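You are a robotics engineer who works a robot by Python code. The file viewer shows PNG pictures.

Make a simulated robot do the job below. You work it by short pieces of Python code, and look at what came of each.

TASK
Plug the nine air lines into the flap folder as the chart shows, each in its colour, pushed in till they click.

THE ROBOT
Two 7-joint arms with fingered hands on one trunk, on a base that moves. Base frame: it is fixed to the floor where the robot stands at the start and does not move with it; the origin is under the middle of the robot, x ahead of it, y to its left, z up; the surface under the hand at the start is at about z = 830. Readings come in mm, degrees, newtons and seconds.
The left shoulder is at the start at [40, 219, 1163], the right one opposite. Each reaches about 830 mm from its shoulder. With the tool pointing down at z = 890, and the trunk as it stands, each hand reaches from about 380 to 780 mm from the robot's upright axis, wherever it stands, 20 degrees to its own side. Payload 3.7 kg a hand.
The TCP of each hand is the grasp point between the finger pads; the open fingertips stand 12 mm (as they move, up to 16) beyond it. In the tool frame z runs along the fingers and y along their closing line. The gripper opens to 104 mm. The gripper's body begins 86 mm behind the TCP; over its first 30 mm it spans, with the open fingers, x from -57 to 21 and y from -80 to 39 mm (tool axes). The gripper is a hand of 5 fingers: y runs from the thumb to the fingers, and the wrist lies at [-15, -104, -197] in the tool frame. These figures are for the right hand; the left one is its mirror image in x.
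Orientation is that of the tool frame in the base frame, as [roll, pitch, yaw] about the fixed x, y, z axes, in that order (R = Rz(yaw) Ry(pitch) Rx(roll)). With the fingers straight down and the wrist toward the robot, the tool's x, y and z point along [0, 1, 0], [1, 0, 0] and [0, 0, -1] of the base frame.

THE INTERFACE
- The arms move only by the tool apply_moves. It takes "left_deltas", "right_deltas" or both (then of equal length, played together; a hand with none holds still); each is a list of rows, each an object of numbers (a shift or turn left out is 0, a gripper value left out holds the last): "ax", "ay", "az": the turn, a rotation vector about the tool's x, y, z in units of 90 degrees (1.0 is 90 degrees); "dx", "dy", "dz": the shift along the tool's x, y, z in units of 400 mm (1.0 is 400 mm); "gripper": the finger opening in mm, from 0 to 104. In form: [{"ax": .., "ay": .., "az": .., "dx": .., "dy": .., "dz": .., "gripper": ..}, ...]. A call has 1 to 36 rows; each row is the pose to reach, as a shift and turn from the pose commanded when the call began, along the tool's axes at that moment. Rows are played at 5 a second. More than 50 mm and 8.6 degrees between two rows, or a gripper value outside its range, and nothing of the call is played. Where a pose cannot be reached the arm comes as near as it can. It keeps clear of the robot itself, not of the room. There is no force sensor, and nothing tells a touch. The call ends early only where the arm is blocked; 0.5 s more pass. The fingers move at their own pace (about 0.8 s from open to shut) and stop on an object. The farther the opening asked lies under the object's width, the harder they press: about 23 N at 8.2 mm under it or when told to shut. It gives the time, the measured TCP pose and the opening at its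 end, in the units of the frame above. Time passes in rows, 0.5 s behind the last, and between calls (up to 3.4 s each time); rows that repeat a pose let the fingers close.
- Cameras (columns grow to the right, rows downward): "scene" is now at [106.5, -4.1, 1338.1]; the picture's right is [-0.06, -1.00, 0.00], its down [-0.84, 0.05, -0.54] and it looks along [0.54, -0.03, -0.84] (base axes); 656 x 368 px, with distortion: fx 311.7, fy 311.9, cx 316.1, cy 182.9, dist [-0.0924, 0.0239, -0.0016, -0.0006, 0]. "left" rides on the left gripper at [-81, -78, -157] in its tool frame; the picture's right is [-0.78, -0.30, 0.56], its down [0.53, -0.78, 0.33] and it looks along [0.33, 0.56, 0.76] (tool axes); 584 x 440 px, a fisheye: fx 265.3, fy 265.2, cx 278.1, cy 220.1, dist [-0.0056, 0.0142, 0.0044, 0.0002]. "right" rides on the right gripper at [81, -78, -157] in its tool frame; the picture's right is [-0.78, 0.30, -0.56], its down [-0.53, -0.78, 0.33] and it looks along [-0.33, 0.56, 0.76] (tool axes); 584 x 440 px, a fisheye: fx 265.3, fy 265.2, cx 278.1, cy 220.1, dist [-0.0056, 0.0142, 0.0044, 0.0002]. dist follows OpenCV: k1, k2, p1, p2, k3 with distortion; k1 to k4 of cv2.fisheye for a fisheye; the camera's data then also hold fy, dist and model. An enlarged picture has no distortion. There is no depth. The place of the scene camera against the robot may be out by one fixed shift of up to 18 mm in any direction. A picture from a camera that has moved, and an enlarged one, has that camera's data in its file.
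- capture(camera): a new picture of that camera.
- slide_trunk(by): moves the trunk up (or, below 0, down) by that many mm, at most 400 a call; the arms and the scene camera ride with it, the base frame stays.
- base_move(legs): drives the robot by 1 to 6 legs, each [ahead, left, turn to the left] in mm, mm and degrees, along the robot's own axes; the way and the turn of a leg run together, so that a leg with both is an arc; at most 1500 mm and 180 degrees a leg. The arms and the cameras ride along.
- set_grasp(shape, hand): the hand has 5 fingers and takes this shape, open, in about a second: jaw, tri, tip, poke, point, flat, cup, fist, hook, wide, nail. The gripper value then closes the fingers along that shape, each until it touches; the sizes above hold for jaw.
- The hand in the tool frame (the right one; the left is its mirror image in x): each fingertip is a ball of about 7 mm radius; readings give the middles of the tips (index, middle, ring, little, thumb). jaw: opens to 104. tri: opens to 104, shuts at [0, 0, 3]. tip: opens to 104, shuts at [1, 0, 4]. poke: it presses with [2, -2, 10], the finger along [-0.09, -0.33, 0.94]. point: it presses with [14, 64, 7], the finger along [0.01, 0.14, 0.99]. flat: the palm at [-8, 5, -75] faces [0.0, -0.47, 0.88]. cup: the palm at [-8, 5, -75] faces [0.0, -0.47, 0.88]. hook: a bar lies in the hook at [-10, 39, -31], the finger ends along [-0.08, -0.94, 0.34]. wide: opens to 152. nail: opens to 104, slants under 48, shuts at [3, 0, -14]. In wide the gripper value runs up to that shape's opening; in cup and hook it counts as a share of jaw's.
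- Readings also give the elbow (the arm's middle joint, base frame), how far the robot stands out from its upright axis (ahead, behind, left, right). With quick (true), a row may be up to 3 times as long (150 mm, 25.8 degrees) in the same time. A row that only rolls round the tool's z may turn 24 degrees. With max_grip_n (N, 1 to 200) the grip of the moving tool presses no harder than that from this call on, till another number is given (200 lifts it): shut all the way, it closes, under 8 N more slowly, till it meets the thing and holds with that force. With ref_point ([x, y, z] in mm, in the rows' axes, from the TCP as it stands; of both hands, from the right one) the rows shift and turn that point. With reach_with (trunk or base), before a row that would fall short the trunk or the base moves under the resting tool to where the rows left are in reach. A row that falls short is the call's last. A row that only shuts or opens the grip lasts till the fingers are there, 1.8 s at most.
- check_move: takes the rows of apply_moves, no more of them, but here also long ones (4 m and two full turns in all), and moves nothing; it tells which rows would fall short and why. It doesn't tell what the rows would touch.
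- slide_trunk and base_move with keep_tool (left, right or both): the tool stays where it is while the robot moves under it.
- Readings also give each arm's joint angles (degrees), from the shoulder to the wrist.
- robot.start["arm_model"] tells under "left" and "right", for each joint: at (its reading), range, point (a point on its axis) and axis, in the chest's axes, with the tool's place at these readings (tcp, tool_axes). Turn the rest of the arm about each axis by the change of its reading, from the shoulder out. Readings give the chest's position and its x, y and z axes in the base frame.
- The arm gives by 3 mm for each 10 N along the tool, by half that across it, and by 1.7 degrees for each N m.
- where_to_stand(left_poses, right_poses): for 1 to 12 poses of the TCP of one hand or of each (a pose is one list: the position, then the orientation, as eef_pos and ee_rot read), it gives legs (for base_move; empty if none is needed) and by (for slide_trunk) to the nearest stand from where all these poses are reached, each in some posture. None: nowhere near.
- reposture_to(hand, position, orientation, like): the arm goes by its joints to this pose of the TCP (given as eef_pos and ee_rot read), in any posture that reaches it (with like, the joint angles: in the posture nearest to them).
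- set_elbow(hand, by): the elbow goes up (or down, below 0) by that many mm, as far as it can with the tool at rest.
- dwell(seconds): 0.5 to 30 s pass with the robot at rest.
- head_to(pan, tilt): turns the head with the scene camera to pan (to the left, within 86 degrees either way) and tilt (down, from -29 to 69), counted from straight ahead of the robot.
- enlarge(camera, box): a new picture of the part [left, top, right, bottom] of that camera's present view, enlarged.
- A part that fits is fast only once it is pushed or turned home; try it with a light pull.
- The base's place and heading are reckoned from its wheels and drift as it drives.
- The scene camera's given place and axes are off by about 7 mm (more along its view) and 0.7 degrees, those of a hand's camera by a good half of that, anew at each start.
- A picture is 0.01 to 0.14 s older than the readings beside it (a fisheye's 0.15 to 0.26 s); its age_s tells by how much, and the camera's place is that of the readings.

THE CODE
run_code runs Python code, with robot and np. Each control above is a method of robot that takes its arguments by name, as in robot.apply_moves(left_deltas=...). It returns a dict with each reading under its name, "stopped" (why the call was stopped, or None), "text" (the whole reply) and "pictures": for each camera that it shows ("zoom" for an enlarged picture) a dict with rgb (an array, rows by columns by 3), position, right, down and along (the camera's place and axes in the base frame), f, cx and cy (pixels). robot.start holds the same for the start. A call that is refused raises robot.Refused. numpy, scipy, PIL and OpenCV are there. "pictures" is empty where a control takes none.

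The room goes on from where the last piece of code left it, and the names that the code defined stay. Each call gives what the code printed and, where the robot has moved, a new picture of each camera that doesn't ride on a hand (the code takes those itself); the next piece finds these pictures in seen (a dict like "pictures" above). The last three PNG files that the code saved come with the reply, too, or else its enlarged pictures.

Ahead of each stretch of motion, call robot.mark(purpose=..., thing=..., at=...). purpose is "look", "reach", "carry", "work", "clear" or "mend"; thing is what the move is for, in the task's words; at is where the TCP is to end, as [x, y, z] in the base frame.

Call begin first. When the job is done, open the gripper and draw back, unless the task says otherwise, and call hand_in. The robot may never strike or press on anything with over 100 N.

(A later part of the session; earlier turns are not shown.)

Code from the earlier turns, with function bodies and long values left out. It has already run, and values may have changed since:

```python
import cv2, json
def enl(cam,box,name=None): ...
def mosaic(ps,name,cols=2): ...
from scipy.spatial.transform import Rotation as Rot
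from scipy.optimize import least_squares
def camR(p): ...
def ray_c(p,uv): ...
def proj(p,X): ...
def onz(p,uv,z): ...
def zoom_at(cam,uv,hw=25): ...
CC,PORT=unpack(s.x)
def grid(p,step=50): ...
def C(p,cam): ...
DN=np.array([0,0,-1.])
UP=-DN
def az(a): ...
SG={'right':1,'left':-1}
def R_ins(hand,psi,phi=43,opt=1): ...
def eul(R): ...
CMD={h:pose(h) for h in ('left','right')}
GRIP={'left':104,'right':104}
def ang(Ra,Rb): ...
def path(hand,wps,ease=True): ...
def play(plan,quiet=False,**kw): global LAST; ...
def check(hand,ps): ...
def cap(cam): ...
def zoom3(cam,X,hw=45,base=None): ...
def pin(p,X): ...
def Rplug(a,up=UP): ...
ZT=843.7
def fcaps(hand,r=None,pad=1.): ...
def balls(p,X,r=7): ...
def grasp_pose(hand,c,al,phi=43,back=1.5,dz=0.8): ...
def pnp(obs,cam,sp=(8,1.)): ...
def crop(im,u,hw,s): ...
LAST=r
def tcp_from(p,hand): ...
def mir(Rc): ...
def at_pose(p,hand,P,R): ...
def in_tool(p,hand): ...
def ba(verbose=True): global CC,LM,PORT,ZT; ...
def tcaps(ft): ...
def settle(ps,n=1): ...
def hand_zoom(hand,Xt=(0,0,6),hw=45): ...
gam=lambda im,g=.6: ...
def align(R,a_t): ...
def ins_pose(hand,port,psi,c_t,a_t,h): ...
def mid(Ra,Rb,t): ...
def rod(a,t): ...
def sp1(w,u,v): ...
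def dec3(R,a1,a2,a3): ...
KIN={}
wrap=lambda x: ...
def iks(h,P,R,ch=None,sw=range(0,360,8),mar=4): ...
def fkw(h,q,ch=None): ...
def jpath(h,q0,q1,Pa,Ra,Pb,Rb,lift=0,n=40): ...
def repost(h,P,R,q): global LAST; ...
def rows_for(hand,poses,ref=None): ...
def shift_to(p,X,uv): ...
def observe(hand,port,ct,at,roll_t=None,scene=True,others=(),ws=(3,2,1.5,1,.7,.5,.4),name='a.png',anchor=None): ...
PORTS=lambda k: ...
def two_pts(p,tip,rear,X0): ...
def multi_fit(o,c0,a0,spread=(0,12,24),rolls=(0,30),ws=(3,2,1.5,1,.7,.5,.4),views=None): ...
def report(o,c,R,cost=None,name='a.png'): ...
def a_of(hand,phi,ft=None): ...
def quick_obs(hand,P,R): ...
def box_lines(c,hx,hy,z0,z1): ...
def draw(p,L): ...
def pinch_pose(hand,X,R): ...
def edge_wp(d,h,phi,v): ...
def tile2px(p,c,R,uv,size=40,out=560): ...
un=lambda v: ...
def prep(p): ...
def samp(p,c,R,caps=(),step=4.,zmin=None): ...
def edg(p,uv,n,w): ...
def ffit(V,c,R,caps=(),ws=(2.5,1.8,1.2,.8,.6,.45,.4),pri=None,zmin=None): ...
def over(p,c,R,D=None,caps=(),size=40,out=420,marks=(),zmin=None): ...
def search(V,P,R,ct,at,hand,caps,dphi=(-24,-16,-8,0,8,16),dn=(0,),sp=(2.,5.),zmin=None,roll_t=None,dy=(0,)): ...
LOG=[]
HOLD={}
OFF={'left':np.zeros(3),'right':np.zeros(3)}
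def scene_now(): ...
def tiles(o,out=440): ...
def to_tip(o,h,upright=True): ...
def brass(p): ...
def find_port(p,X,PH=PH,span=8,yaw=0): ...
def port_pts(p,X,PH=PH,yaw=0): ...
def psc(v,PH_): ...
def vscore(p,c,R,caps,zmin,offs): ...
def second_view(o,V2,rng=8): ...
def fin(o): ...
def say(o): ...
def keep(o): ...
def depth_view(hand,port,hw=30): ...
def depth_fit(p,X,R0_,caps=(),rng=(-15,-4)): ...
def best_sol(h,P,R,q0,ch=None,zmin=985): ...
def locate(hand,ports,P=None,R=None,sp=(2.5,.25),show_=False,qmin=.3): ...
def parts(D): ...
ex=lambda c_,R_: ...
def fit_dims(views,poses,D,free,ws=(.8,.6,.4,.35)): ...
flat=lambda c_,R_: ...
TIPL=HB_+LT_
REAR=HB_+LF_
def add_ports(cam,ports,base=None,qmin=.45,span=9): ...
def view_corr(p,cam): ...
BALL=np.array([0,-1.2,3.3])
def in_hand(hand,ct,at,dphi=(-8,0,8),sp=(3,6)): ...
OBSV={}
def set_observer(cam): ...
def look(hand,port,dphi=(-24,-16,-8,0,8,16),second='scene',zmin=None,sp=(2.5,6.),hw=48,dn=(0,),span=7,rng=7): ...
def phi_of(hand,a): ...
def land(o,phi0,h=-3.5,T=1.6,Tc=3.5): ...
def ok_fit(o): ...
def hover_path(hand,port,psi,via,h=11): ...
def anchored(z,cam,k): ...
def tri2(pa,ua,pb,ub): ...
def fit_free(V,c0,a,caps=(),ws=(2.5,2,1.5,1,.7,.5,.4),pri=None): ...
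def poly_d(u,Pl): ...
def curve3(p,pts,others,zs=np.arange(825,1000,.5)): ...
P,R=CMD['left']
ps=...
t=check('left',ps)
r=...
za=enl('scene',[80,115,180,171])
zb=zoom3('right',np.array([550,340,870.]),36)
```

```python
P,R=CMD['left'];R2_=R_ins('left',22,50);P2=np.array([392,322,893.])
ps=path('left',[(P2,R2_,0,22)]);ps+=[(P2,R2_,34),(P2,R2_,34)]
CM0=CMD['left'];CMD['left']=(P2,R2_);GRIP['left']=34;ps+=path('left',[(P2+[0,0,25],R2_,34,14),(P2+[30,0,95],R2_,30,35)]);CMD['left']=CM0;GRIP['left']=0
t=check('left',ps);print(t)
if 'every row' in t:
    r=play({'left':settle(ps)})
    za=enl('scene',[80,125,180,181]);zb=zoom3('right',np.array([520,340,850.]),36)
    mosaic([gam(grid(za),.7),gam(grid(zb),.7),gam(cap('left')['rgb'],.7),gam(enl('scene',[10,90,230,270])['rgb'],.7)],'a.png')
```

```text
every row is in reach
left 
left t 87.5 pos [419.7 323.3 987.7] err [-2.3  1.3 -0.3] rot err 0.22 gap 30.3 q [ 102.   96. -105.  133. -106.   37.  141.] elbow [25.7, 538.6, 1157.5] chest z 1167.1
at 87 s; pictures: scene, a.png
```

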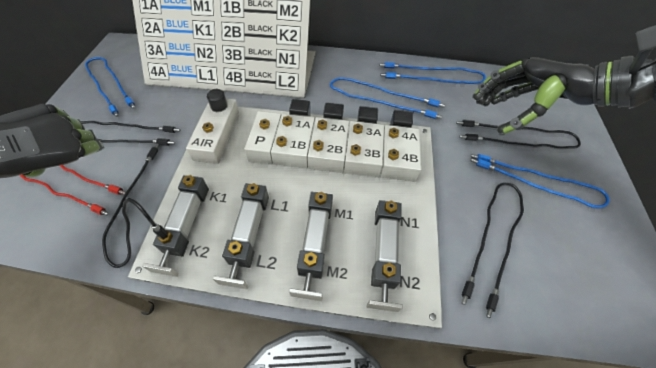

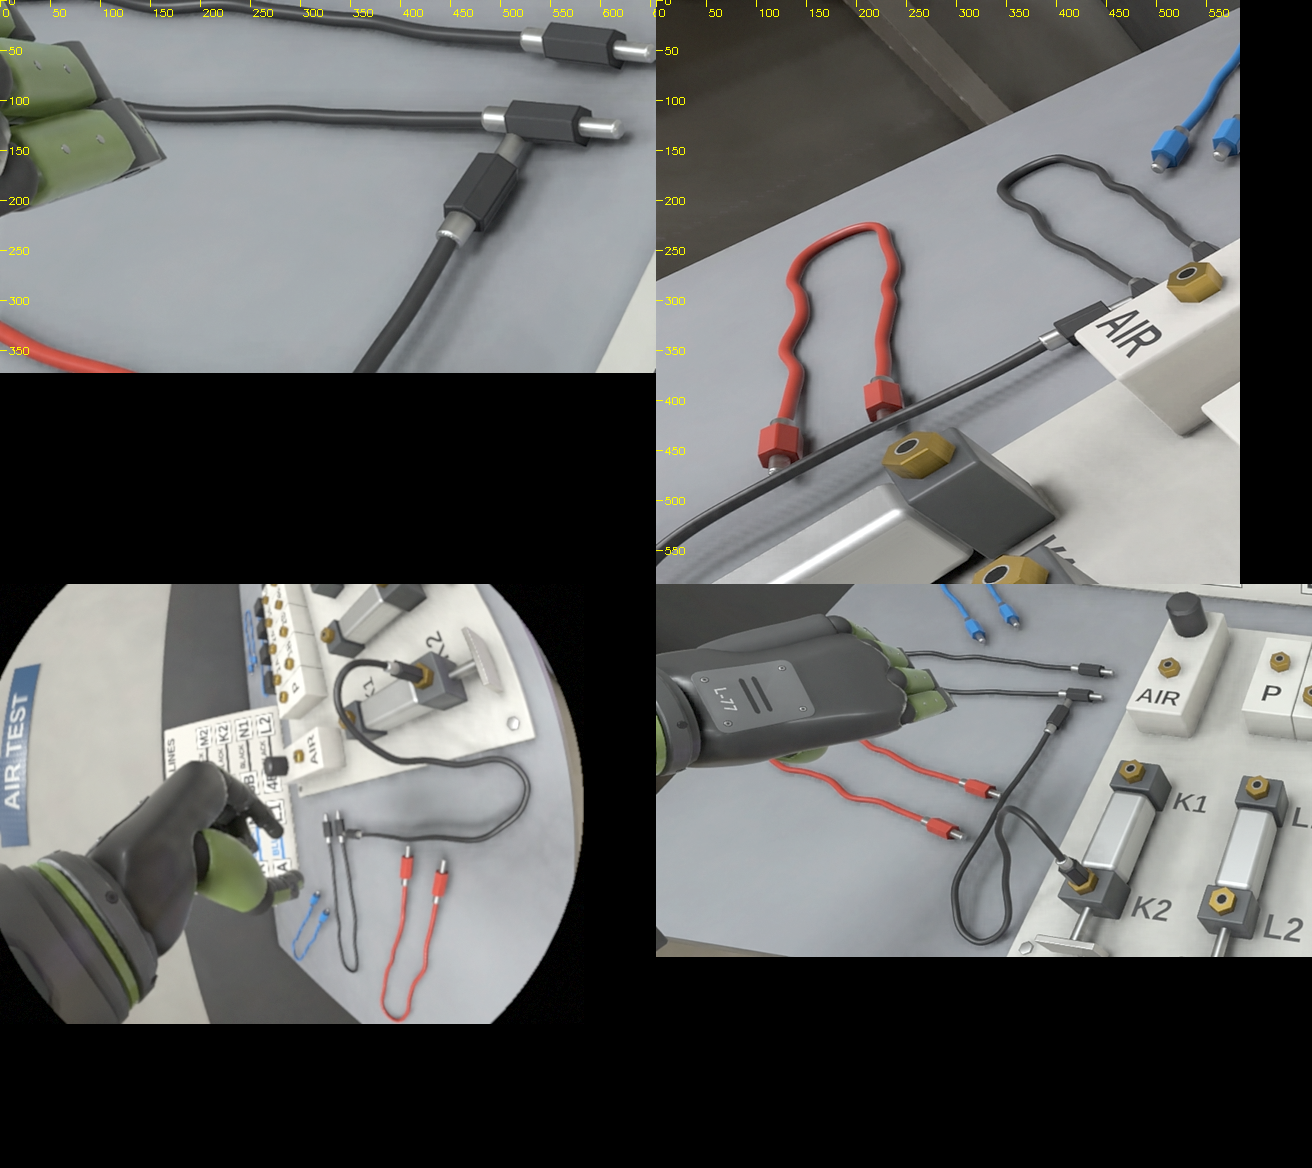

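```python
def scene_view(uv,hw=50,anchor=('P','M1','L2','AIR')):
    """enlarged scene picture with its pose tied to the ports"""
    b=cap('scene');z=zoom_at('scene',uv,hw);return prep(pnp_fix(z,'scene',b,anchor))
def pnp_fix(z,cam,b,ports,sp=(3.,.25)):
    q=C(b,cam);ob=[]
    for k in ports:
        zz=zoom_at(cam,proj(q,PORTS(k)),50 if cam=='scene' else 42);p=prep(C(zz,cam));uv,s=find_port(p,PORTS(k),span=9)
        if s>.45: ob.append((k,ray_c(zz,uv)[0]))
    R=camR(q);P=q['position']
    def f(x):
        R2=Rot.from_rotvec(np.radians(x[3:])).as_matrix()@R
        return np.r_[np.concatenate([(un((PORTS(k)-P-x[:3])@R2)-d)/.0006 for k,d in ob]+[np.zeros(0)]),x[:3]/sp[0],x[3:]/sp[1]]
    x=least_squares(f,np.zeros(6),loss='soft_l1',f_scale=2.).x;print(cam,'tied to',[k for k,_ in ob],x)
    o=dict(z);o['position']=P+x[:3];o['right'],o['down'],o['along']=(Rot.from_rotvec(np.radians(x[3:])).as_matrix()@R).T;return o
ps_=scene_view((150,153),anchor=('AIR','K1','P','L2','3B'))
a_=onz(C(za,'scene'),(518,143),ZT);b_=onz(C(za,'scene'),(449,236),ZT+3);a=un(a_-b_);print(a_,b_)
b=cap('left');zl_=zoom3('left',b_+a*REAR,42,b);pl_=prep(pnp_fix(zl_,'left',b,('K1','AIR','L1','P')))
c,Rr,s_,cost=fit_free([ps_,pl_],b_+a*REAR,a,ws=(3,2.5,2,1.5,1,.7,.5,.4));print(c,eul(Rr),cost);cb,Rb=c,Rr
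mosaic([over(v,c,Rr,out=500) for v in (ps_,pl_)],'a.png')
for phi in (30,35,40):
    Pg,Rg=grasp_pose('left',cb,eul(Rr)[2],phi);W=Pg+Rg@KIN['left']['wt'];print(phi,W,np.linalg.norm(W-PORT['K2']-[0,0,36]),best_sol('left',Pg,Rg,np.array(LAST['left_joint angles'])))
```

```text
scene tied to ['AIR', 'K1', 'P', 'L2', '3B'] [-0.22  0.08  0.05 -0.01 -0.05  0.  ]
[563.88 299.09 830.14] [520.89 311.63 833.14]
left tied to ['AIR', 'L1', 'P'] [ 1.25 -1.57 -0.19  0.   -0.06 -0.03]
[542.24 307.25 830.6 ] [ -7.04   4.6  -12.63] [(64, 83), (70, 99)]
30 [407.69 231.52 997.55] 113.74816523047812  | 6 [  84.   48. -116.  104.   33.  -80.  163.] [ 261.  443. 1138.] | 6 [  84.   48. -116.  104. -147.   80.  -17.] [ 261.  443. 1138.]
35 [393.98 234.59 987.04] 97.38272193399969  | 5 [  74.   52. -104.  106.   23.  -82.  162.] [ 240.  455. 1105.] | 4 [  83.   49. -116.  106. -153.   79.  -12.] [ 255.  448. 1133.]
40 [381.22 237.45 975.36] 81.28215166046336  | 5 [  72.   53. -104.  107.   17.  -81.  167.] [ 234.  459. 1099.] | 3 [  81.   50. -117.  107. -160.   79.   -6.] [ 250.  452. 1126.]
at 87 s; pictures: a.png
```

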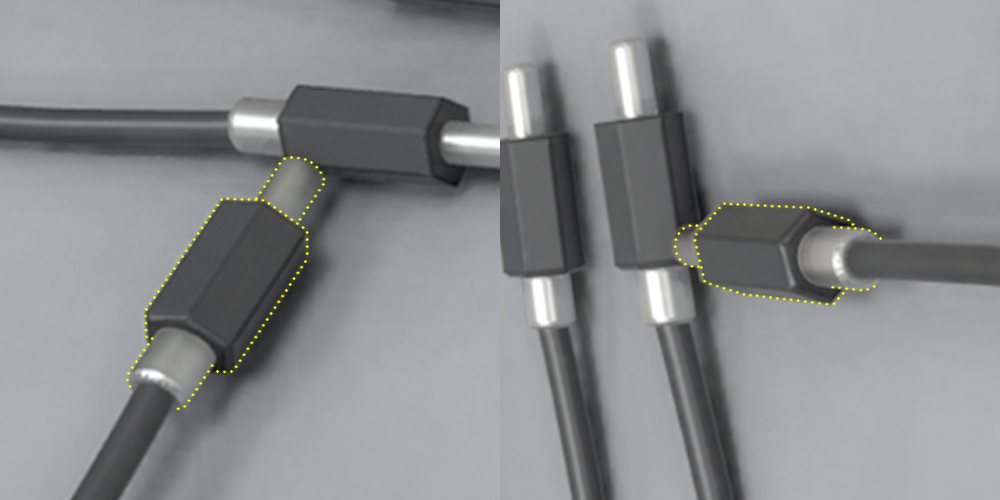

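```python
OFF['left']=np.array([-.9,.8,1.2])
def pick_look(hand,cb,Rb):
    """refine a lying plug from the hovering hand's camera, in commanded coordinates plus OFF"""
    P,R=CMD[hand];P=P+OFF[hand];ft=np.array(LAST[hand+'_fingertips']);zt=hand_zoom(hand,R.T@(cb-P),45);ph=prep(C(at_pose(zt,hand,P,R),hand));caps=[(P+R@a,P+R@b,r_) for a,b,r_ in tcaps(ft)]
    pri=lambda c_,R_:np.array([(c_[2]-cb[2])/.4,(R_[2,0]-Rb[2,0])/.04])
    yv=np.cross(UP,Rb[:,0]);c,Rr,s_,cost=max([ffit([ph],cb+yv*j+Rb[:,0]*i,Rb,caps,ws=(2.5,2,1.5,1,.7,.5,.4),pri=pri) for i in(-3,0,3) for j in(-3,0,3)],key=lambda x:x[2])
    print('plug seen',c,eul(Rr),cost,'moved',c-cb);return c,Rr,cost,over(ph,c,Rr,caps=caps,out=480,size=36)
def pick_down(hand,cb,Rb,phi,back=1.,grip=8,gap=26):
    Pg,Rg=grasp_pose(hand,cb,eul(Rb)[2],phi,back=back,dz=0);Pg[2]+=max(0,830.3-cb[2]);Pg=Pg-OFF[hand]
    ps=path(hand,[(Pg+[0,0,8],Rg,gap,10),(Pg,Rg,gap,4)]);ps+=[ps[-1],(Pg,Rg,0),(Pg,Rg,0)]
    r=play({hand:ps},max_grip_n=grip);at0=Rg.T@Rb[:,0]
    ct,at,im=in_hand(hand,BALL+at0*back,at0);HOLD[hand]=(ct,at);return im
Pg,Rg=grasp_pose('left',cb,eul(Rb)[2],36);Pg=Pg-OFF['left'];P,R=CMD['left'];q0=np.array(LAST['left_joint angles'])
def near_q(h,P,R,q0,br=None,ch=None):
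    sol=[s for s in iks(h,P,R,ch,sw=range(0,360,4)) if br is None or np.sign(s[0][5])==br]
    return min(sol,key=lambda s:np.linalg.norm((s[0]-q0)*[1,1,1,1,.3,.3,.3]))[0]
q1=near_q('left',Pg+[0,0,80],Rg,q0,1);print(q1)
ps=settle(path('left',[(p_,r_,26) for p_,r_,_ in jpath('left',q0,q1,P,R,Pg+[0,0,80],Rg,lift=10)]+[(Pg+[0,0,35],Rg,26,25),(Pg+[0,0,22],Rg,26,7)]));t=check('left',ps);print(len(ps),t,[p_[0].round() for p_ in ps[::3]])
if 'every row' in t:
    robot.mark(purpose='reach',thing='black air line, second plug',at=list(Pg))
    play({'left':ps});c,Rr,cost,im1=pick_look('left',cb,Rb);tl=[im1]
    if cost[0][0]>.45*cost[0][1] and np.linalg.norm(c-cb)<8:
        cb,Rb=c,Rr;tl.append(pick_down('left',cb,Rb,36))
    mosaic(tl,'a.png')
```

```text
[  93.4    53.27 -115.04  113.18 -146.18   83.78  -16.96]
32 every row is in reach
left  [array([427., 327., 984.]), array([443., 339., 975.]), array([459., 346., 969.]), array([476., 348., 965.]), array([493., 346., 960.]), array([507., 339., 953.]), array([519., 330., 944.]), array([529., 321., 933.]), array([536., 313., 921.]), array([540., 308., 896.]), array([540., 308., 855.])]
left t 94.1 pos [539.3 309.1 853.7] err [-0.75  0.73 -1.17] rot err 0.24 gap 26.3 q [  95.   48. -129.  110. -150.   78.   -5.] elbow [264.8, 444.1, 1169.1] chest z 1164.6
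plug seen [541.38 306.53 830.45] [ -6.29   6.66 -11.94] [(115, 154)] moved [-0.86 -0.72 -0.15]
left t 96.9 pos [538.5 309.6 831. ] err [-1.15  2.09 -0.92] rot err 0.23 gap 14.2 q [  92.   46. -129.  107. -151.   77.   -3.] elbow [272.3, 436.3, 1158.4] chest z 1164.6
in hand [-0.42 -0.59  4.22] [-0.76 -0.03  0.65] phi 40.9 [(136, 203)] tips [ -2.1  11.7   2.8  -1.2 -13.6   2.4] gap 14.2
at 97 s; pictures: scene, a.png
```

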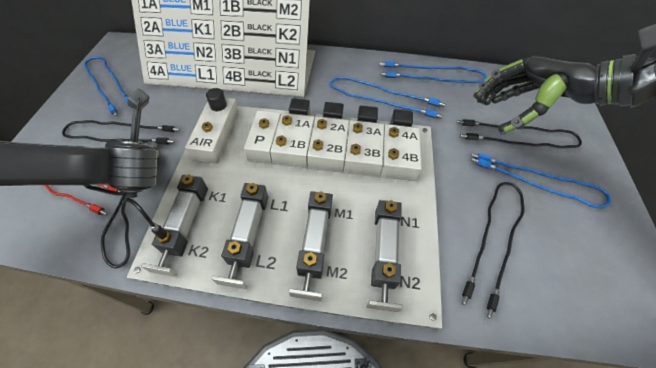

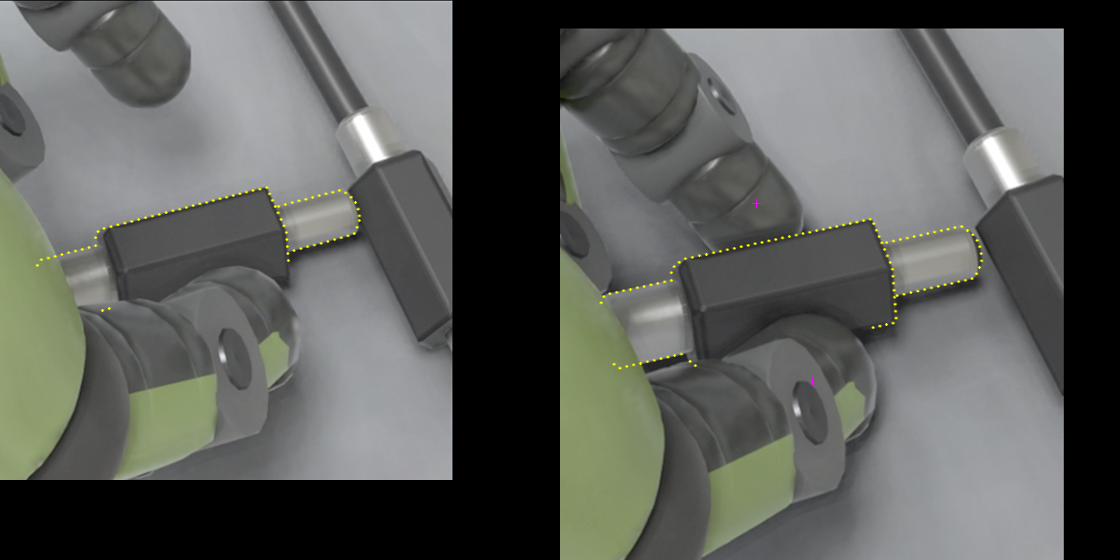

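```python
def held(hand): 
    ft=np.array(LAST[hand+'_fingertips']);return ft[0][1]-ft[4][1]>17.5
def ok_fit(o): return held(o['hand']) and o['cost'][0][0]>.4*o['cost'][0][1] and np.linalg.norm(o['tip'][:2])<22 and o['q'][0]>.25
def carry(hand,port,psi,via,second,lift=(0,0,45),qpath=None,phimin=24,h=11):
    P,R=CMD[hand];robot.mark(purpose='carry',thing=f'air line plug to {port}',at=list(PORTS(port)+[0,0,15]))
    up=path(hand,[(P+[0,0,12],R,0,12),(P+lift,R,0,33)]);CM0=CMD[hand];CMD[hand]=(P+lift,R)
    ps=hover_path(hand,port,psi,via,h);CMD[hand]=CM0;t=check(hand,up+ps);print(len(ps),t)
    if 'every row' not in t: return None
    play({hand:up});ct,at,im=in_hand(hand,*HOLD[hand],sp=(2,6));ft=np.array(LAST[hand+'_fingertips'])
    if not held(hand) or abs(ft[0][0]-ft[4][0])>4.5 or abs((ct-ft[[0,4]].mean(0))@at)>7: mosaic([im],'a.png',1);print('POOR HOLD');return None
    HOLD[hand]=(ct,at);phi0=phi_of(hand,at)
    play({hand:hover_path(hand,port,psi,via,h)});o=look(hand,port,second=second);say(o);tl=tiles(o,520)
    if ok_fit(o) and phimin<o['phi']<62:
        land(o,phi0);o=look(hand,port,dphi=(-8,0,8),second=second,zmin=PORTS(port)[2]);say(o);tl+=tiles(o,520)
    else: print('NOT LANDED')
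    mosaic(tl,'a.png');return o
o=carry('left','2B',-65,[((535,280,975),.22),((525,170,1020),.58),((507,25,990),.9)],'right',lift=(-6,0,45))
```

```text
23 every row is in reach
left 
left t 98.1 pos [532.3 309.6 877.1] err [-1.35  2.09  0.18] rot err 0.27 gap 14.7 q [  97.   50. -127.  113. -147.   80.   -7.] elbow [258.1, 449.8, 1178.3] chest z 1164.6
in hand [0.57 0.02 5.51] [-0.8  -0.07  0.59] phi 36.3 [(133, 186)] tips [ -2.1  11.7   2.8  -0.4 -12.9   1.8] gap 14.7
left t 103.2 pos [498.7 -40.  923.6] err [-0.86  1.59 -0.45] rot err 0.38 gap 7.9 q [ 75.  26. -88.  72. -36.  62.  31.] elbow [323.6, 341.6, 1090.6] chest z 1166.3
t 103.2 tip-port [-0.   5.8 10.9] (1 view [-0.   5.8 10.9] k 0 s2 -0.26 ) tilt 11.9 phi 26.3 ct [0.3 0.1 5.4] ay -0.19 [(22, 177)] port q [0.7  0.88] shift [-0.8  0.2 -0.5] tips [ -1.7   9.3   4.5  -0.9 -10.    1.7]
NOT LANDED
at 103 s; pictures: scene, a.png
```

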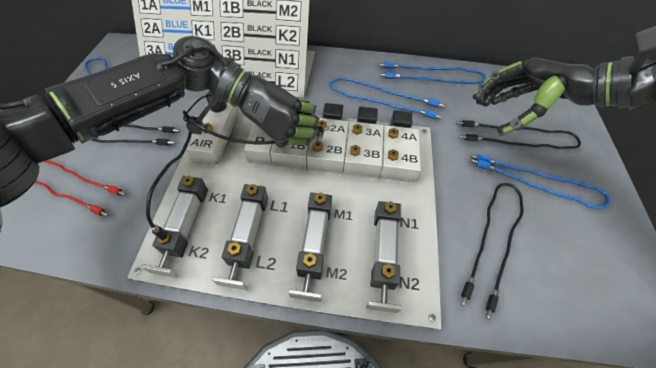

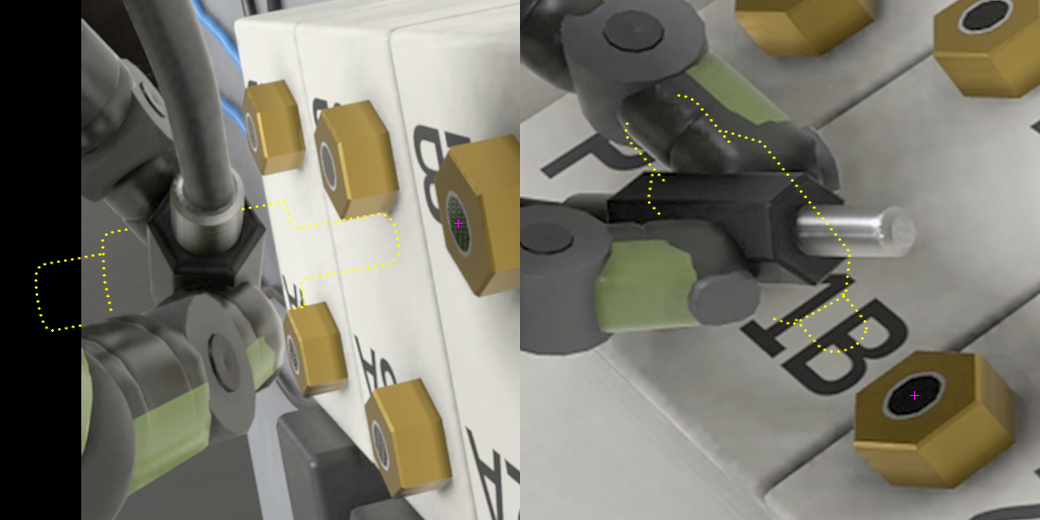

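```python
def two_views(hand,port,second):
    P,R=CMD[hand];P=P+OFF[hand];ft=np.array(LAST[hand+'_fingertips']);X=PORTS(port)
    zs=zoom_at(second,proj(C(OBSV[second],second),X*.35+P*.65),50 if second=='scene' else 36);zt=hand_zoom(hand,R.T@(X*.45+P*.55-P),48)
    ph=prep(C(at_pose(zt,hand,P,R),hand));uv,q=find_port(ph,X,span=7);sh=np.zeros(3)
    if q>.25: ph2=shift_to(ph,X,uv);sh=ph2['position']-ph['position'];ph=ph2
    p=prep(C(zs,second));uv,q2=find_port(p,X,span=9)
    if q2>.25: p=shift_to(p,X,uv)
    P=P+sh;return dict(V=[ph,p],P=P,R=R,X=X,caps=[(P+R@a,P+R@b,r_) for a,b,r_ in tcaps(ft)],sh=sh,ft=ft,t=LAST['time'],zmin=None,hand=hand,port=port,q=(q,q2),k=0,s2=0)
def wide_fit(o,phis,offs=((0,0),(0,-4),(0,4),(4,0),(-4,0))):
    hand=o['hand'];m=o['ft'][[0,4]].mean(0);out=[]
    for phi in phis:
        a=a_of(hand,phi,o['ft']);nn=np.cross(a,[0,1,0])
        for s_,n_ in offs: out.append(ffit(o['V'],o['P']+o['R']@(m+a*s_+nn*n_),Rplug(o['R']@a,o['R']@nn),o['caps'],ws=(3,2,1.3,.8),zmin=o['zmin']))
    out.sort(key=lambda x:-x[2])
    c,Rr,s_,cost=max([ffit(o['V'],c,Rr@rod(np.array([1.,0,0]),np.radians(ro)),o['caps'],ws=(1.5,1,.7,.5,.4),zmin=o['zmin']) for c,Rr,_,_ in out[:4] for ro in(0,20,40)],key=lambda x:x[2])
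    o.update(c=c,Rr=Rr,cost=cost,c1=c,R1=Rr);return fin(o)
o=wide_fit(two_views('left','2B','right'),range(100,150,10));say(o);mosaic(tiles(o,600)+[gam(enl('scene',[130,70,350,260])['rgb'])],'a.png',2)
```

```text
t 103.2 tip-port [  7.6 -22.   36.4] (1 view [  7.6 -22.   36.4] k 0 s2 0.00 ) tilt 88.6 phi 124.6 ct [-1.5 -0.1  3.1] ay 0.06 [(52, 75), (60, 76)] port q [0.71 0.89] shift [-0.8  0.2 -0.5] tips [ -1.7   9.3   4.5  -0.9 -10.    1.7]
at 103 s; pictures: a.png
```

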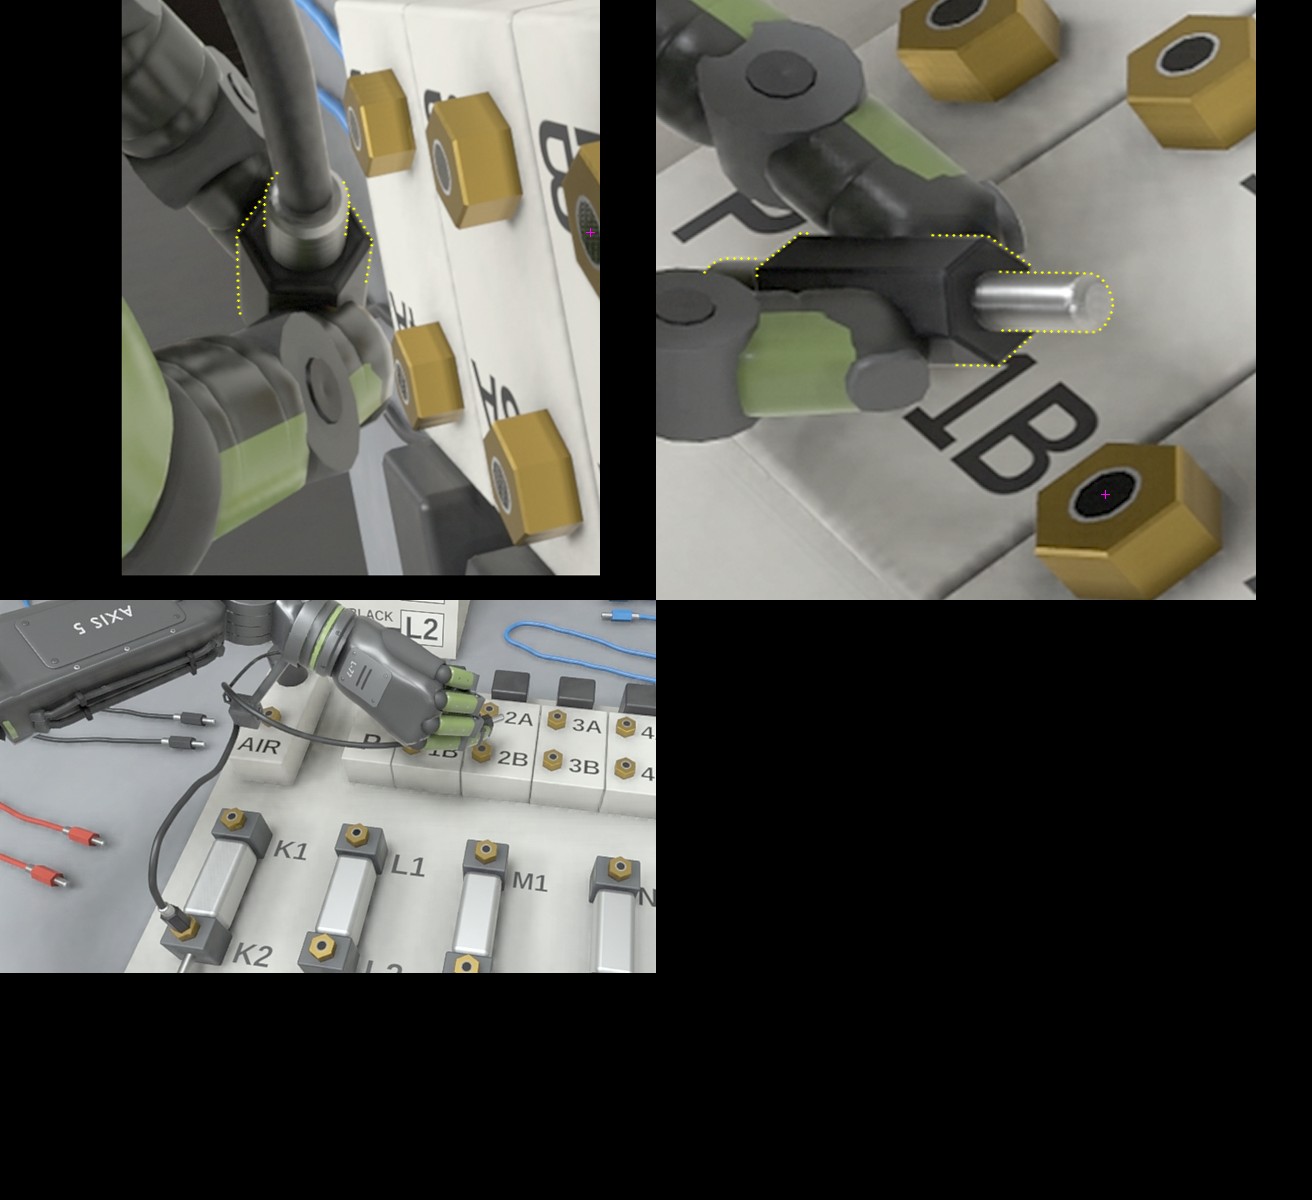

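```python
Tw=o['ft'][[0,4]]@o['R'].T+o['P'];tl=[]
for v in o['V']:
    q=dict(v);q['rgb']=balls(v,Tw,7);tl.append(over(q,o['c'],o['Rr'],out=640,size=24))
    tl.append(gam(cv2.warpAffine(v['rgb'],(lambda s,u:np.array([[s,0,320-s*u[0]],[0,s,320-s*u[1]]]))(640/(48*v['f']/((o['c']-v['position'])@v['R'][:,2])),pin(v,(o['c']+o['Rr'][:,0]*8)[None])[0]),(640,640),flags=cv2.INTER_CUBIC),.5))
mosaic(tl,'a.png');print(o['R'].T@o['Rr'],LAST['left_fingertips'])
```

```text
[[ 0.57 -0.66 -0.49]
 [ 0.06  0.63 -0.78]
 [ 0.82  0.41  0.4 ]] [[-1.7, 9.3, 4.5], [8.3, -3.4, -54.7], [25.3, -4.8, -61.4], [35.7, -6.7, -67.8], [-0.9, -10.0, 1.7]]
at 103 s; pictures: a.png
```

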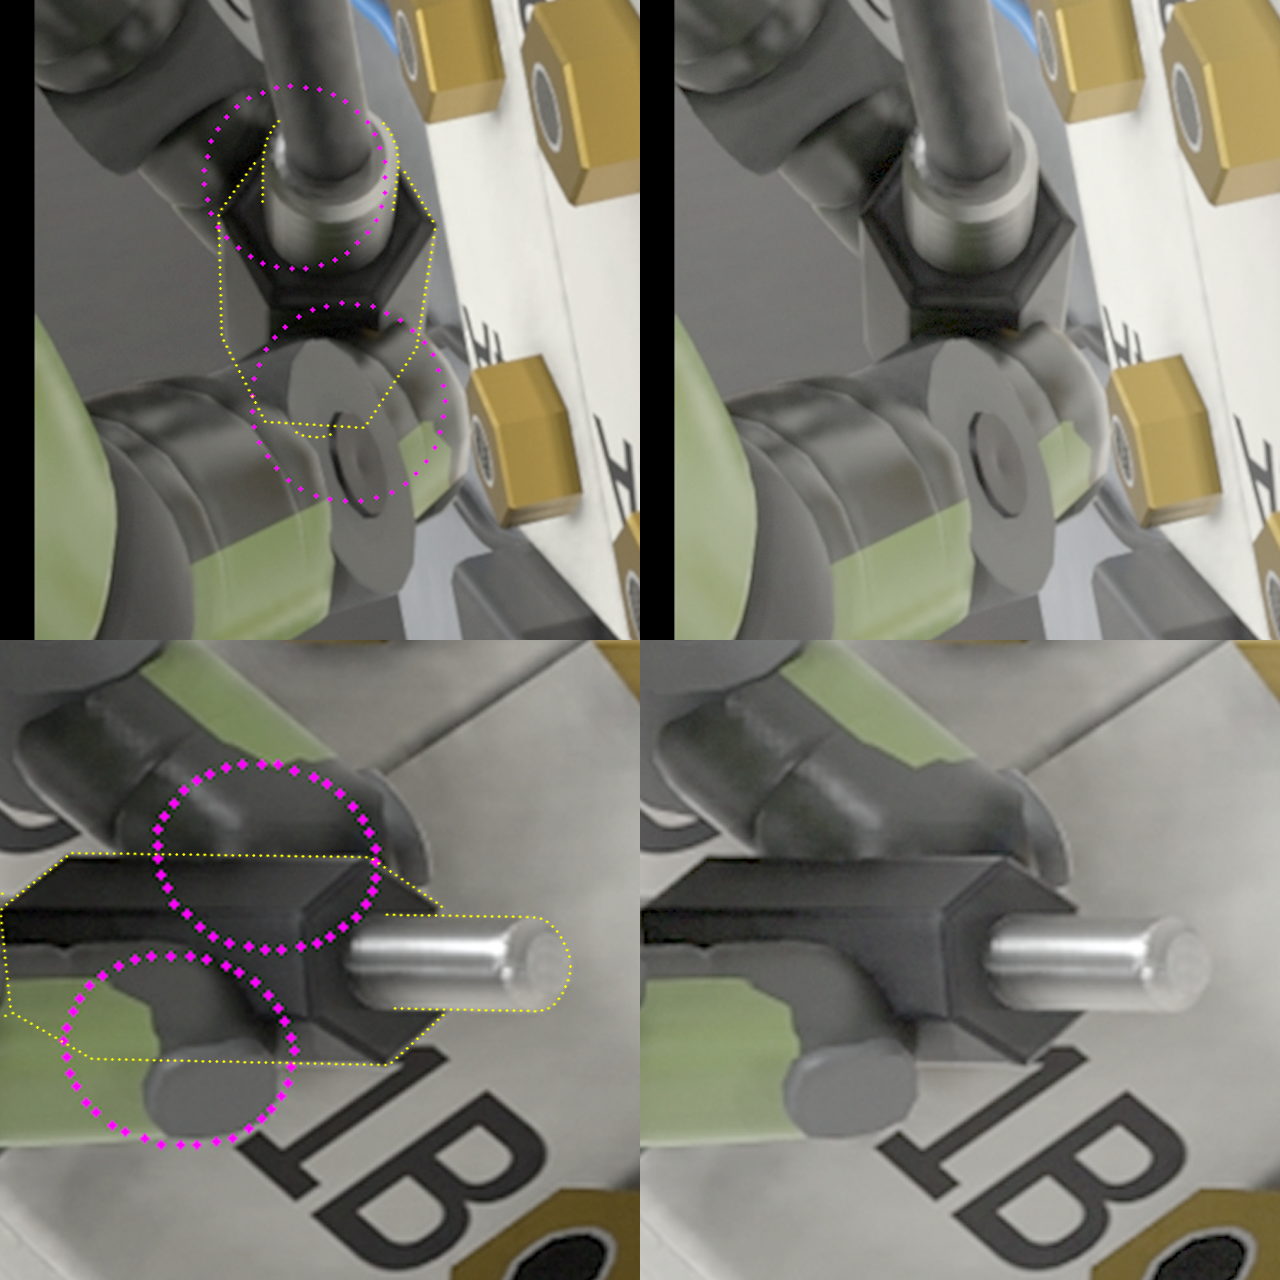

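```python
def look2(hand,port,cams,dphi=(-20,-10,0,10,20),zmin=None,sp=(3.,6.),span=8):
    P,R=CMD[hand];P=P+OFF[hand];ft=np.array(LAST[hand+'_fingertips']);X=PORTS(port);ct,at=HOLD[hand];c0=P+R@ct;raw=[];V=[];qs=[];sh=np.zeros(3)
    for cam in cams:
        raw.append(hand_zoom(hand,R.T@(X*.55+c0*.45-P),48) if cam==hand else zoom_at(cam,proj(C(OBSV[cam],cam),X*.4+c0*.6),50 if cam=='scene' else 36))
    for cam,z in zip(cams,raw):
        p=prep(C(at_pose(z,hand,P,R) if cam==hand else z,cam));uv,q=find_port(p,X,span=span);qs.append(q)
        if q>.25:
            p2=shift_to(p,X,uv)
            if cam==hand: sh=p2['position']-p['position']
            p=p2
        V.append(p)
    P=P+sh;caps=[(P+R@a,P+R@b,r_) for a,b,r_ in tcaps(ft)]
    c,Rr,s_,cost=search([v for v,q in zip(V,qs) if q>.25],P,R,ct,at,hand,caps,dphi=dphi,sp=sp,zmin=zmin)
    o=dict(V=V,P=P,R=R,X=X,caps=caps,c=c,Rr=Rr,cost=cost,sh=sh,ft=ft,t=LAST['time'],c1=c,R1=Rr,zmin=zmin,hand=hand,port=port,k=0,s2=0,q=qs);LOG.append(o);return fin(o)
def held(hand): 
    ft=np.array(LAST[hand+'_fingertips']);return ft[0][1]-ft[4][1]>15.7
def ok2(o): return held(o['hand']) and min(o['q'])>.25 and all(a>.35*b for a,b in o['cost']) and np.linalg.norm(o['tip'][:2])<22
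HOLD['left']=(o['ct'],o['at']);phi0=o['phi'];OBSV['scene']=cap('scene')
ct,at=HOLD['left'];a_pred=rod(np.array([0,1.,0]),np.radians(5))@at;print(phi_of('left',a_pred))
Rh=align(R_ins('left',-135,50,-1),a_pred);Ph=PORT['2B']+[0,0,11]-Rh@(ct+TIPL*a_pred)-OFF['left'];P,R=CMD['left'];print(ang(R,Rh))
ps=[(P,R,0)]+settle(path('left',[(Ph+[0,0,18],mid(R,Rh,.8),0),(Ph+[0,0,12],Rh,0),(Ph+[0,0,3],Rh,0,6),(Ph,Rh,0,3)]));t=check('left',ps);print(len(ps),t)
if 'every row' in t:
    robot.mark(purpose='carry',thing='black air line, second plug to 2B',at=list(Ph-[0,0,11]))
    HOLD['left']=(ct,a_pred);play({'left':ps},max_grip_n=200);o1=look2('left','2B',['right','scene']);say(o1);tl=tiles(o1,520)
    if ok2(o1) and 105<o1['phi']<143:
        land(o1,o1['phi']);o2=look2('left','2B',['right','scene'],dphi=(-8,0,8),zmin=PORT['2B'][2]);say(o2);tl+=tiles(o2,520)
    else: print('NOT LANDED')
    mosaic(tl,'a.png')
```

```text
129.5957167418643
133.51906089102772
22 every row is in reach
left 
left t 108.0 pos [503.1 -42.1 921.6] err [-0.61  1.79 -1.08] rot err 0.27 gap 6.1 q [ 101.   18. -129.   75.   -8.   33.  152.] elbow [340.1, 299.7, 1211.4] chest z 1167.5
t 108.0 tip-port [-2.8 -5.6 11.8] (1 view [-2.8 -5.6 11.8] k 0 s2 0.00 ) tilt 12.7 phi 118.0 ct [-2.1 -0.6  3.5] ay 0.16 [(91, 111), (59, 74)] port q [0.94 0.87] shift [0. 0. 0.] tips [-1.7  9.7  4.2 -0.1 -9.9  2.3]
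creep 0.0 deg/s
left t 110.4 pos [505.9 -44.1 910. ] err [1.49 0.07 1.26] rot err 0.49 gap 4.5 q [ 108.   10. -138.   77.  -11.   28.  160.] elbow [342.9, 260.2, 1254.6] chest z 1168.1
t 110.4 tip-port [ 1.6  2.2 -4.2] (1 view [ 1.6  2.2 -4.2] k 0 s2 0.00 ) tilt 2.3 phi 120.3 ct [-0.2 -0.5  3.4] ay 0.15 [(40, 76), (27, 50)] port q [0.75 0.73] shift [0. 0. 0.] tips [ -0.9   7.9   4.1   0.7 -10.7   2.8]
at 110 s; pictures: scene, a.png
```

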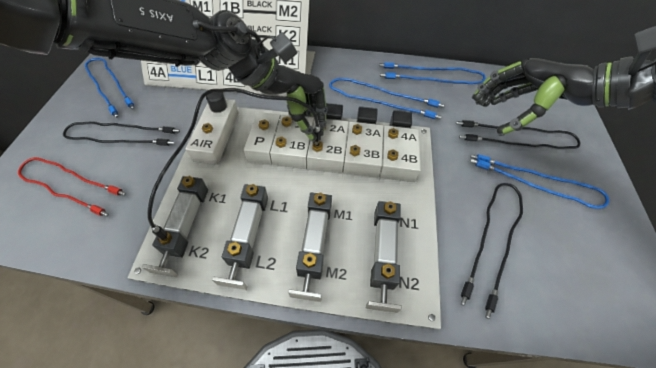

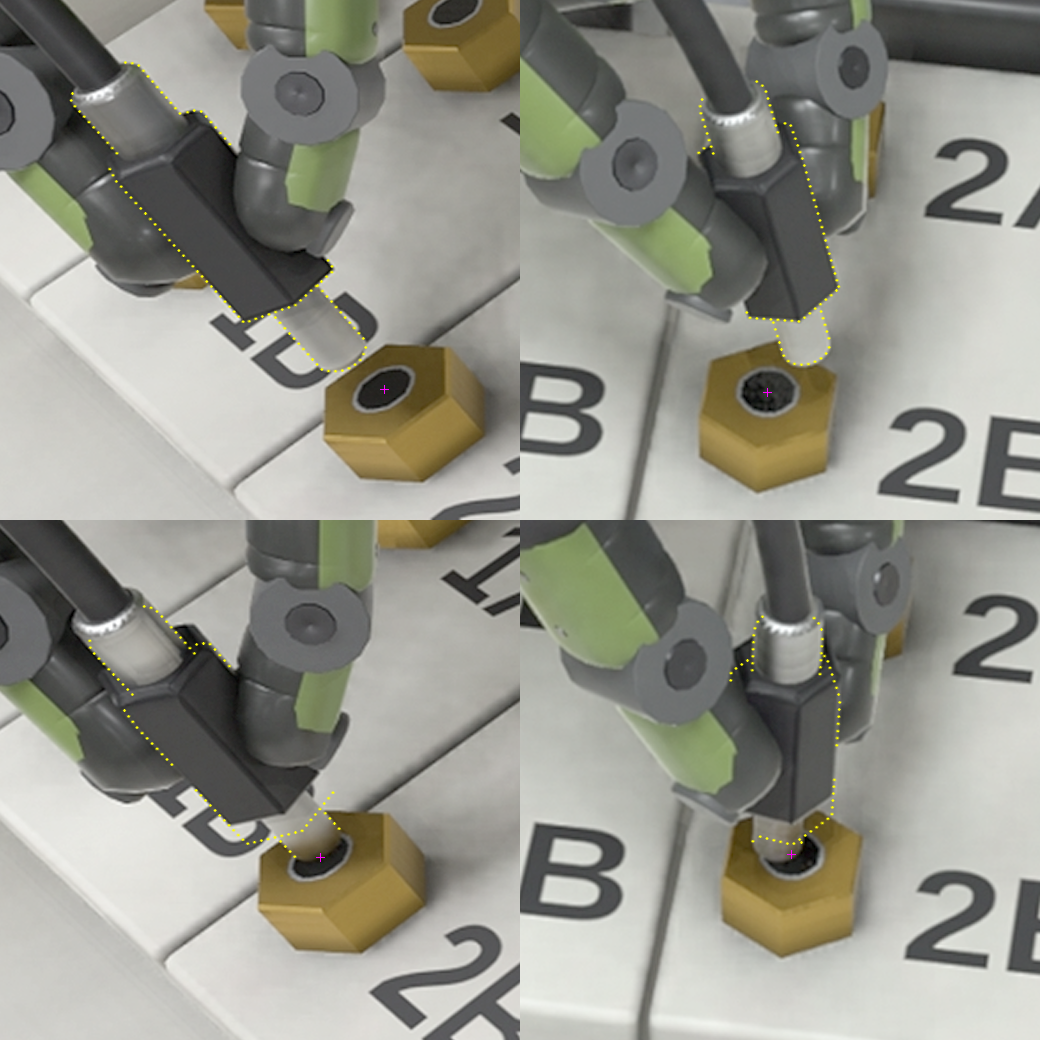

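```python
def search(V,P,R,ct,at,hand,caps,dphi=(-24,-16,-8,0,8,16),dn=(0,),sp=(2.,5.),zmin=None,dz=(0,),dy=(0,)):
    y=np.array([0,1.,0]);out=[];spv=np.array([sp[0],sp[0],sp[0]+max(dz)])
    def pri(c,Rr):
        return np.r_[(c-P-R@ct)/spv,(np.degrees(np.arcsin((R.T@Rr[:,0])[1])-np.arcsin(at[1])))/sp[1]]
    for dp in dphi:
        a=rod(y,np.radians(-SG[hand]*dp))@at;nn=np.cross(a,y)*SG[hand]
        for z_ in dz:
            out.append(ffit(V,P+R@ct+[0,0,z_],Rplug(R@a,R@nn),caps,ws=(2.5,1.6,1,.6),pri=pri,zmin=zmin))
    out.sort(key=lambda x:-x[2]);fin_=[]
    for c,Rr,_,_ in out[:2]:
        for ro in (0,20,40): fin_.append(ffit(V,c,Rr@rod(np.array([1.,0,0]),np.radians(ro)),caps,ws=(1,.7,.5,.4,.4),pri=pri,zmin=zmin))
    return max(fin_,key=lambda x:x[2])
def look2(hand,port,cams,dphi=(-20,-10,0,10,20),zmin=None,sp=(3.,6.),span=8,dz=(0,)):
    P,R=CMD[hand];P=P+OFF[hand];ft=np.array(LAST[hand+'_fingertips']);X=PORTS(port);ct,at=HOLD[hand];c0=P+R@ct;raw=[];V=[];qs=[];sh=np.zeros(3)
    for cam in cams:
        raw.append(hand_zoom(hand,R.T@(X*.55+c0*.45-P),48) if cam==hand else zoom_at(cam,proj(C(OBSV[cam],cam),X*.4+c0*.6),50 if cam=='scene' else 36))
    for cam,z in zip(cams,raw):
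        p=prep(C(at_pose(z,hand,P,R) if cam==hand else z,cam));uv,q=find_port(p,X,span=span);qs.append(q)
        if q>.25:
            p2=shift_to(p,X,uv)
            if cam==hand: sh=p2['position']-p['position']
            p=p2
        V.append(p)
    P=P+sh;caps=[(P+R@a,P+R@b,r_) for a,b,r_ in tcaps(ft)]
    c,Rr,s_,cost=search([v for v,q in zip(V,qs) if q>.25],P,R,ct,at,hand,caps,dphi=dphi,sp=sp,zmin=zmin,dz=dz)
    o=dict(V=V,P=P,R=R,X=X,caps=caps,c=c,Rr=Rr,cost=cost,sh=sh,ft=ft,t=LAST['time'],c1=c,R1=Rr,zmin=zmin,hand=hand,port=port,k=0,s2=0,q=qs);LOG.append(o);return fin(o)
o2=look2('left','2B',['right','scene'],dphi=(-8,0,8),zmin=PORT['2B'][2]-.6,dz=(0,2,4));say(o2);mosaic(tiles(o2,560),'a.png')
```

```text
t 110.4 tip-port [ 1.6  2.  -0.3] (1 view [ 1.6  2.  -0.3] k 0 s2 0.00 ) tilt 2.3 phi 120.3 ct [-2.2 -1.1 -0. ] ay 0.15 [(67, 86), (47, 59)] port q [0.75 0.73] shift [0. 0. 0.] tips [ -0.9   7.9   4.1   0.7 -10.7   2.8]
at 110 s; pictures: a.png
```

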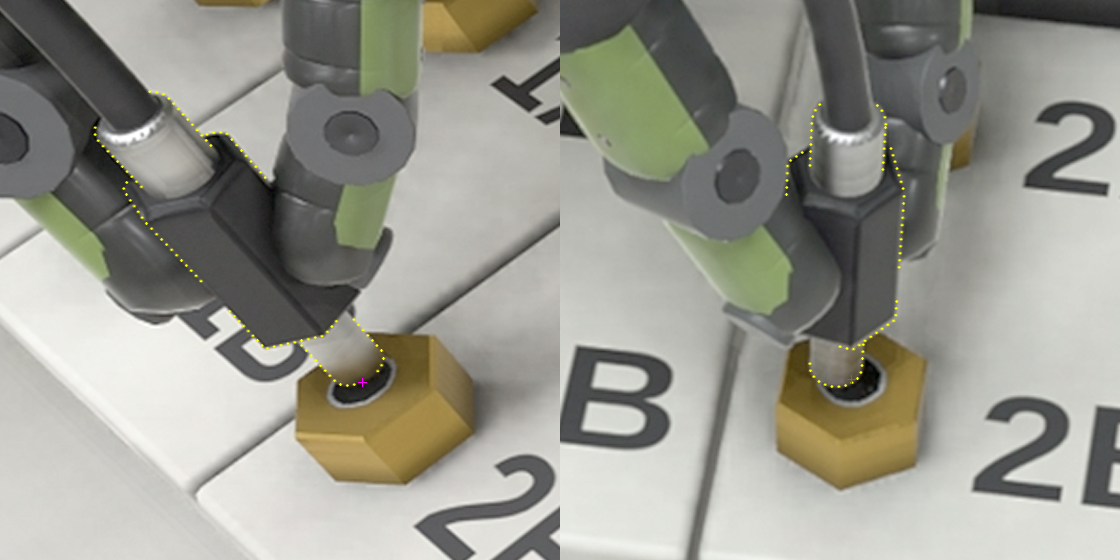

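```python
def hop(o,pre,h=-7):
    """tip rests on the rim with the command pre mm below it"""
    hand=o['hand'];P,R=CMD[hand];ct=o['ct']-R.T@[0,0,pre];HOLD[hand]=(ct,o['at'])
    R2=align(R,o['at']);tt=ct+TIPL*o['at'];base=o['X']-R2@tt-OFF[hand]-o['sh'];base=base+[0,0,0]
    Pa=base+[0,0,1.2];Pb=base+[0,0,h];print('hop by',Pa-P)
    return play({hand:settle([(np.r_[P[:2]*.6+Pa[:2]*.4,Pa[2]],R2,0),(Pa,R2,0),(Pa,R2,0),(Pa*.65+Pb*.35,R2,0),(Pa*.3+Pb*.7,R2,0),(Pb,R2,0)])})
robot.mark(purpose='work',thing='black air line, push the plug into 2B',at=list(CMD['left'][0]-[0,0,11]))
hop(o2,3.7);o3=look2('left','2B',['right','scene'],dphi=(-5,0,5),zmin=PORT['2B'][2]-.6,dz=(0,3,6));say(o3);mosaic(tiles(o3,560),'a.png')
```

```text
hop by [-1.03 -0.98  5.14]
left t 112.3 pos [503.2 -43.6 906.4] err [-0.18  1.55  0.72] rot err 0.37 gap 2.2 q [ 107.   11. -137.   76.  -10.   29.  159.] elbow [343.5, 264.5, 1244.7] chest z 1168.1
t 112.3 tip-port [ 0.1  0.2 -3.2] (1 view [ 0.1  0.2 -3.2] k 0 s2 0.00 ) tilt 3.3 phi 123.0 ct [-3.1 -2.   0.7] ay 0.18 [(68, 83), (21, 53)] port q [0.72 0.64] shift [0. 0. 0.] tips [-1.7  6.1  4.7  5.3 -9.1  3.6]
at 112 s; pictures: scene, a.png
```

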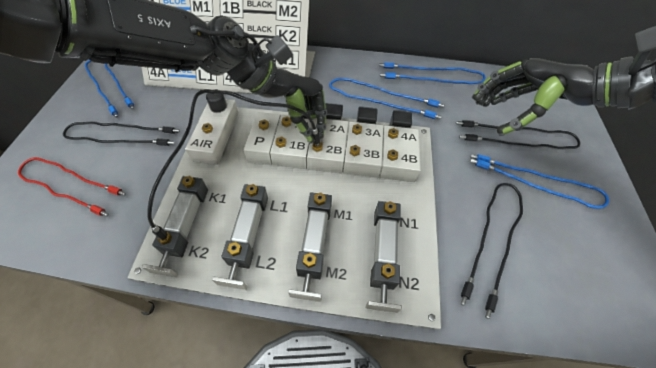

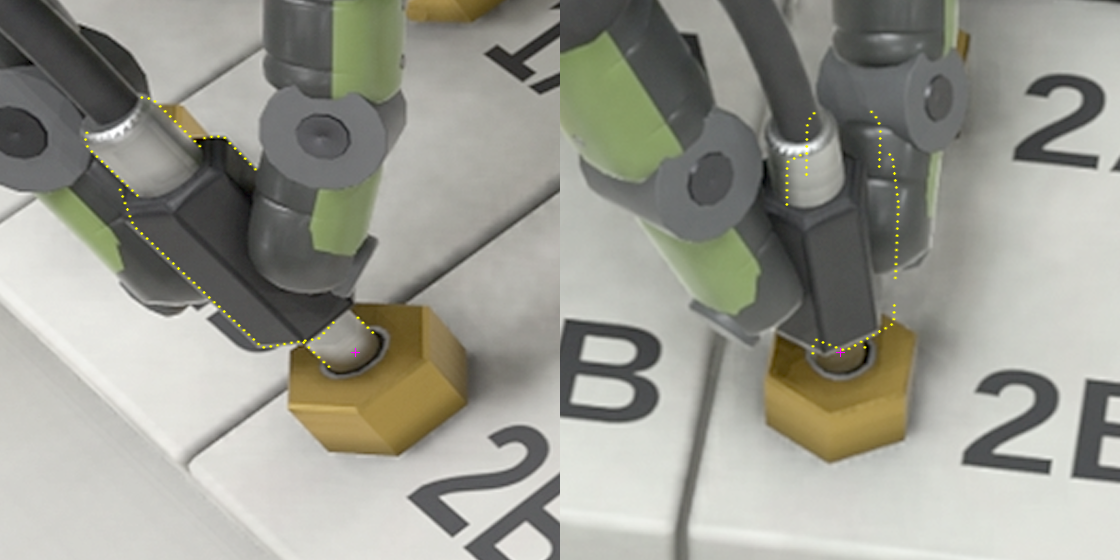

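```python
o=two_views('left','2B','right');zs=zoom_at('scene',proj(C(OBSV['scene'],'scene'),PORT['2B']+[0,0,20]),50);p=prep(C(zs,'scene'));uv,q=find_port(p,PORT['2B']);p=shift_to(p,PORT['2B'],uv)
V=[o['V'][1],p]
def in_bore_fit(V,X,tilts=(0,6,12),depths=(-3,-6,-10,-14),caps=()):
    out=[];pri=lambda c_,R_:((c_+R_[:,0]*((X[2]-2-c_[2])/R_[2,0]))-X)[:2]/.7
    for tl_ in tilts:
        for k in range(1 if tl_==0 else 6):
            a=rod(az(k*60),np.radians(tl_))@DN
            for d in depths: out.append(ffit(V,X-a*(TIPL+d),Rplug(a,az(0)),caps,ws=(2,1.3,.8),pri=pri,zmin=X[2]-.6))
    out.sort(key=lambda x:-x[2])
    return max([ffit(V,c,Rr@rod(np.array([1.,0,0]),np.radians(ro)),caps,ws=(1,.7,.5,.4,.4),pri=pri,zmin=X[2]-.6) for c,Rr,_,_ in out[:4] for ro in(0,20,40)],key=lambda x:x[2])
c,Rr,s_,cost=in_bore_fit(V,PORT['2B'],depths=(-3,-6,-9));print(c+Rr[:,0]*TIPL-PORT['2B'],Rr[:,0],cost,'c in tool',o['R'].T@(c-o['P']),o['sh'])
mosaic([over(v,c,Rr,out=520,size=36,zmin=PORT['2B'][2]-.6) for v in V+[o['V'][0]]],'a.png',3)
```

```text
[ 0.32  0.17 -5.06] [ 0.02 -0.11 -0.99] [(77, 111), (35, 70)] c in tool [ 0.68 -3.11  0.92] [0. 0. 0.]
at 113 s; pictures: a.png
```

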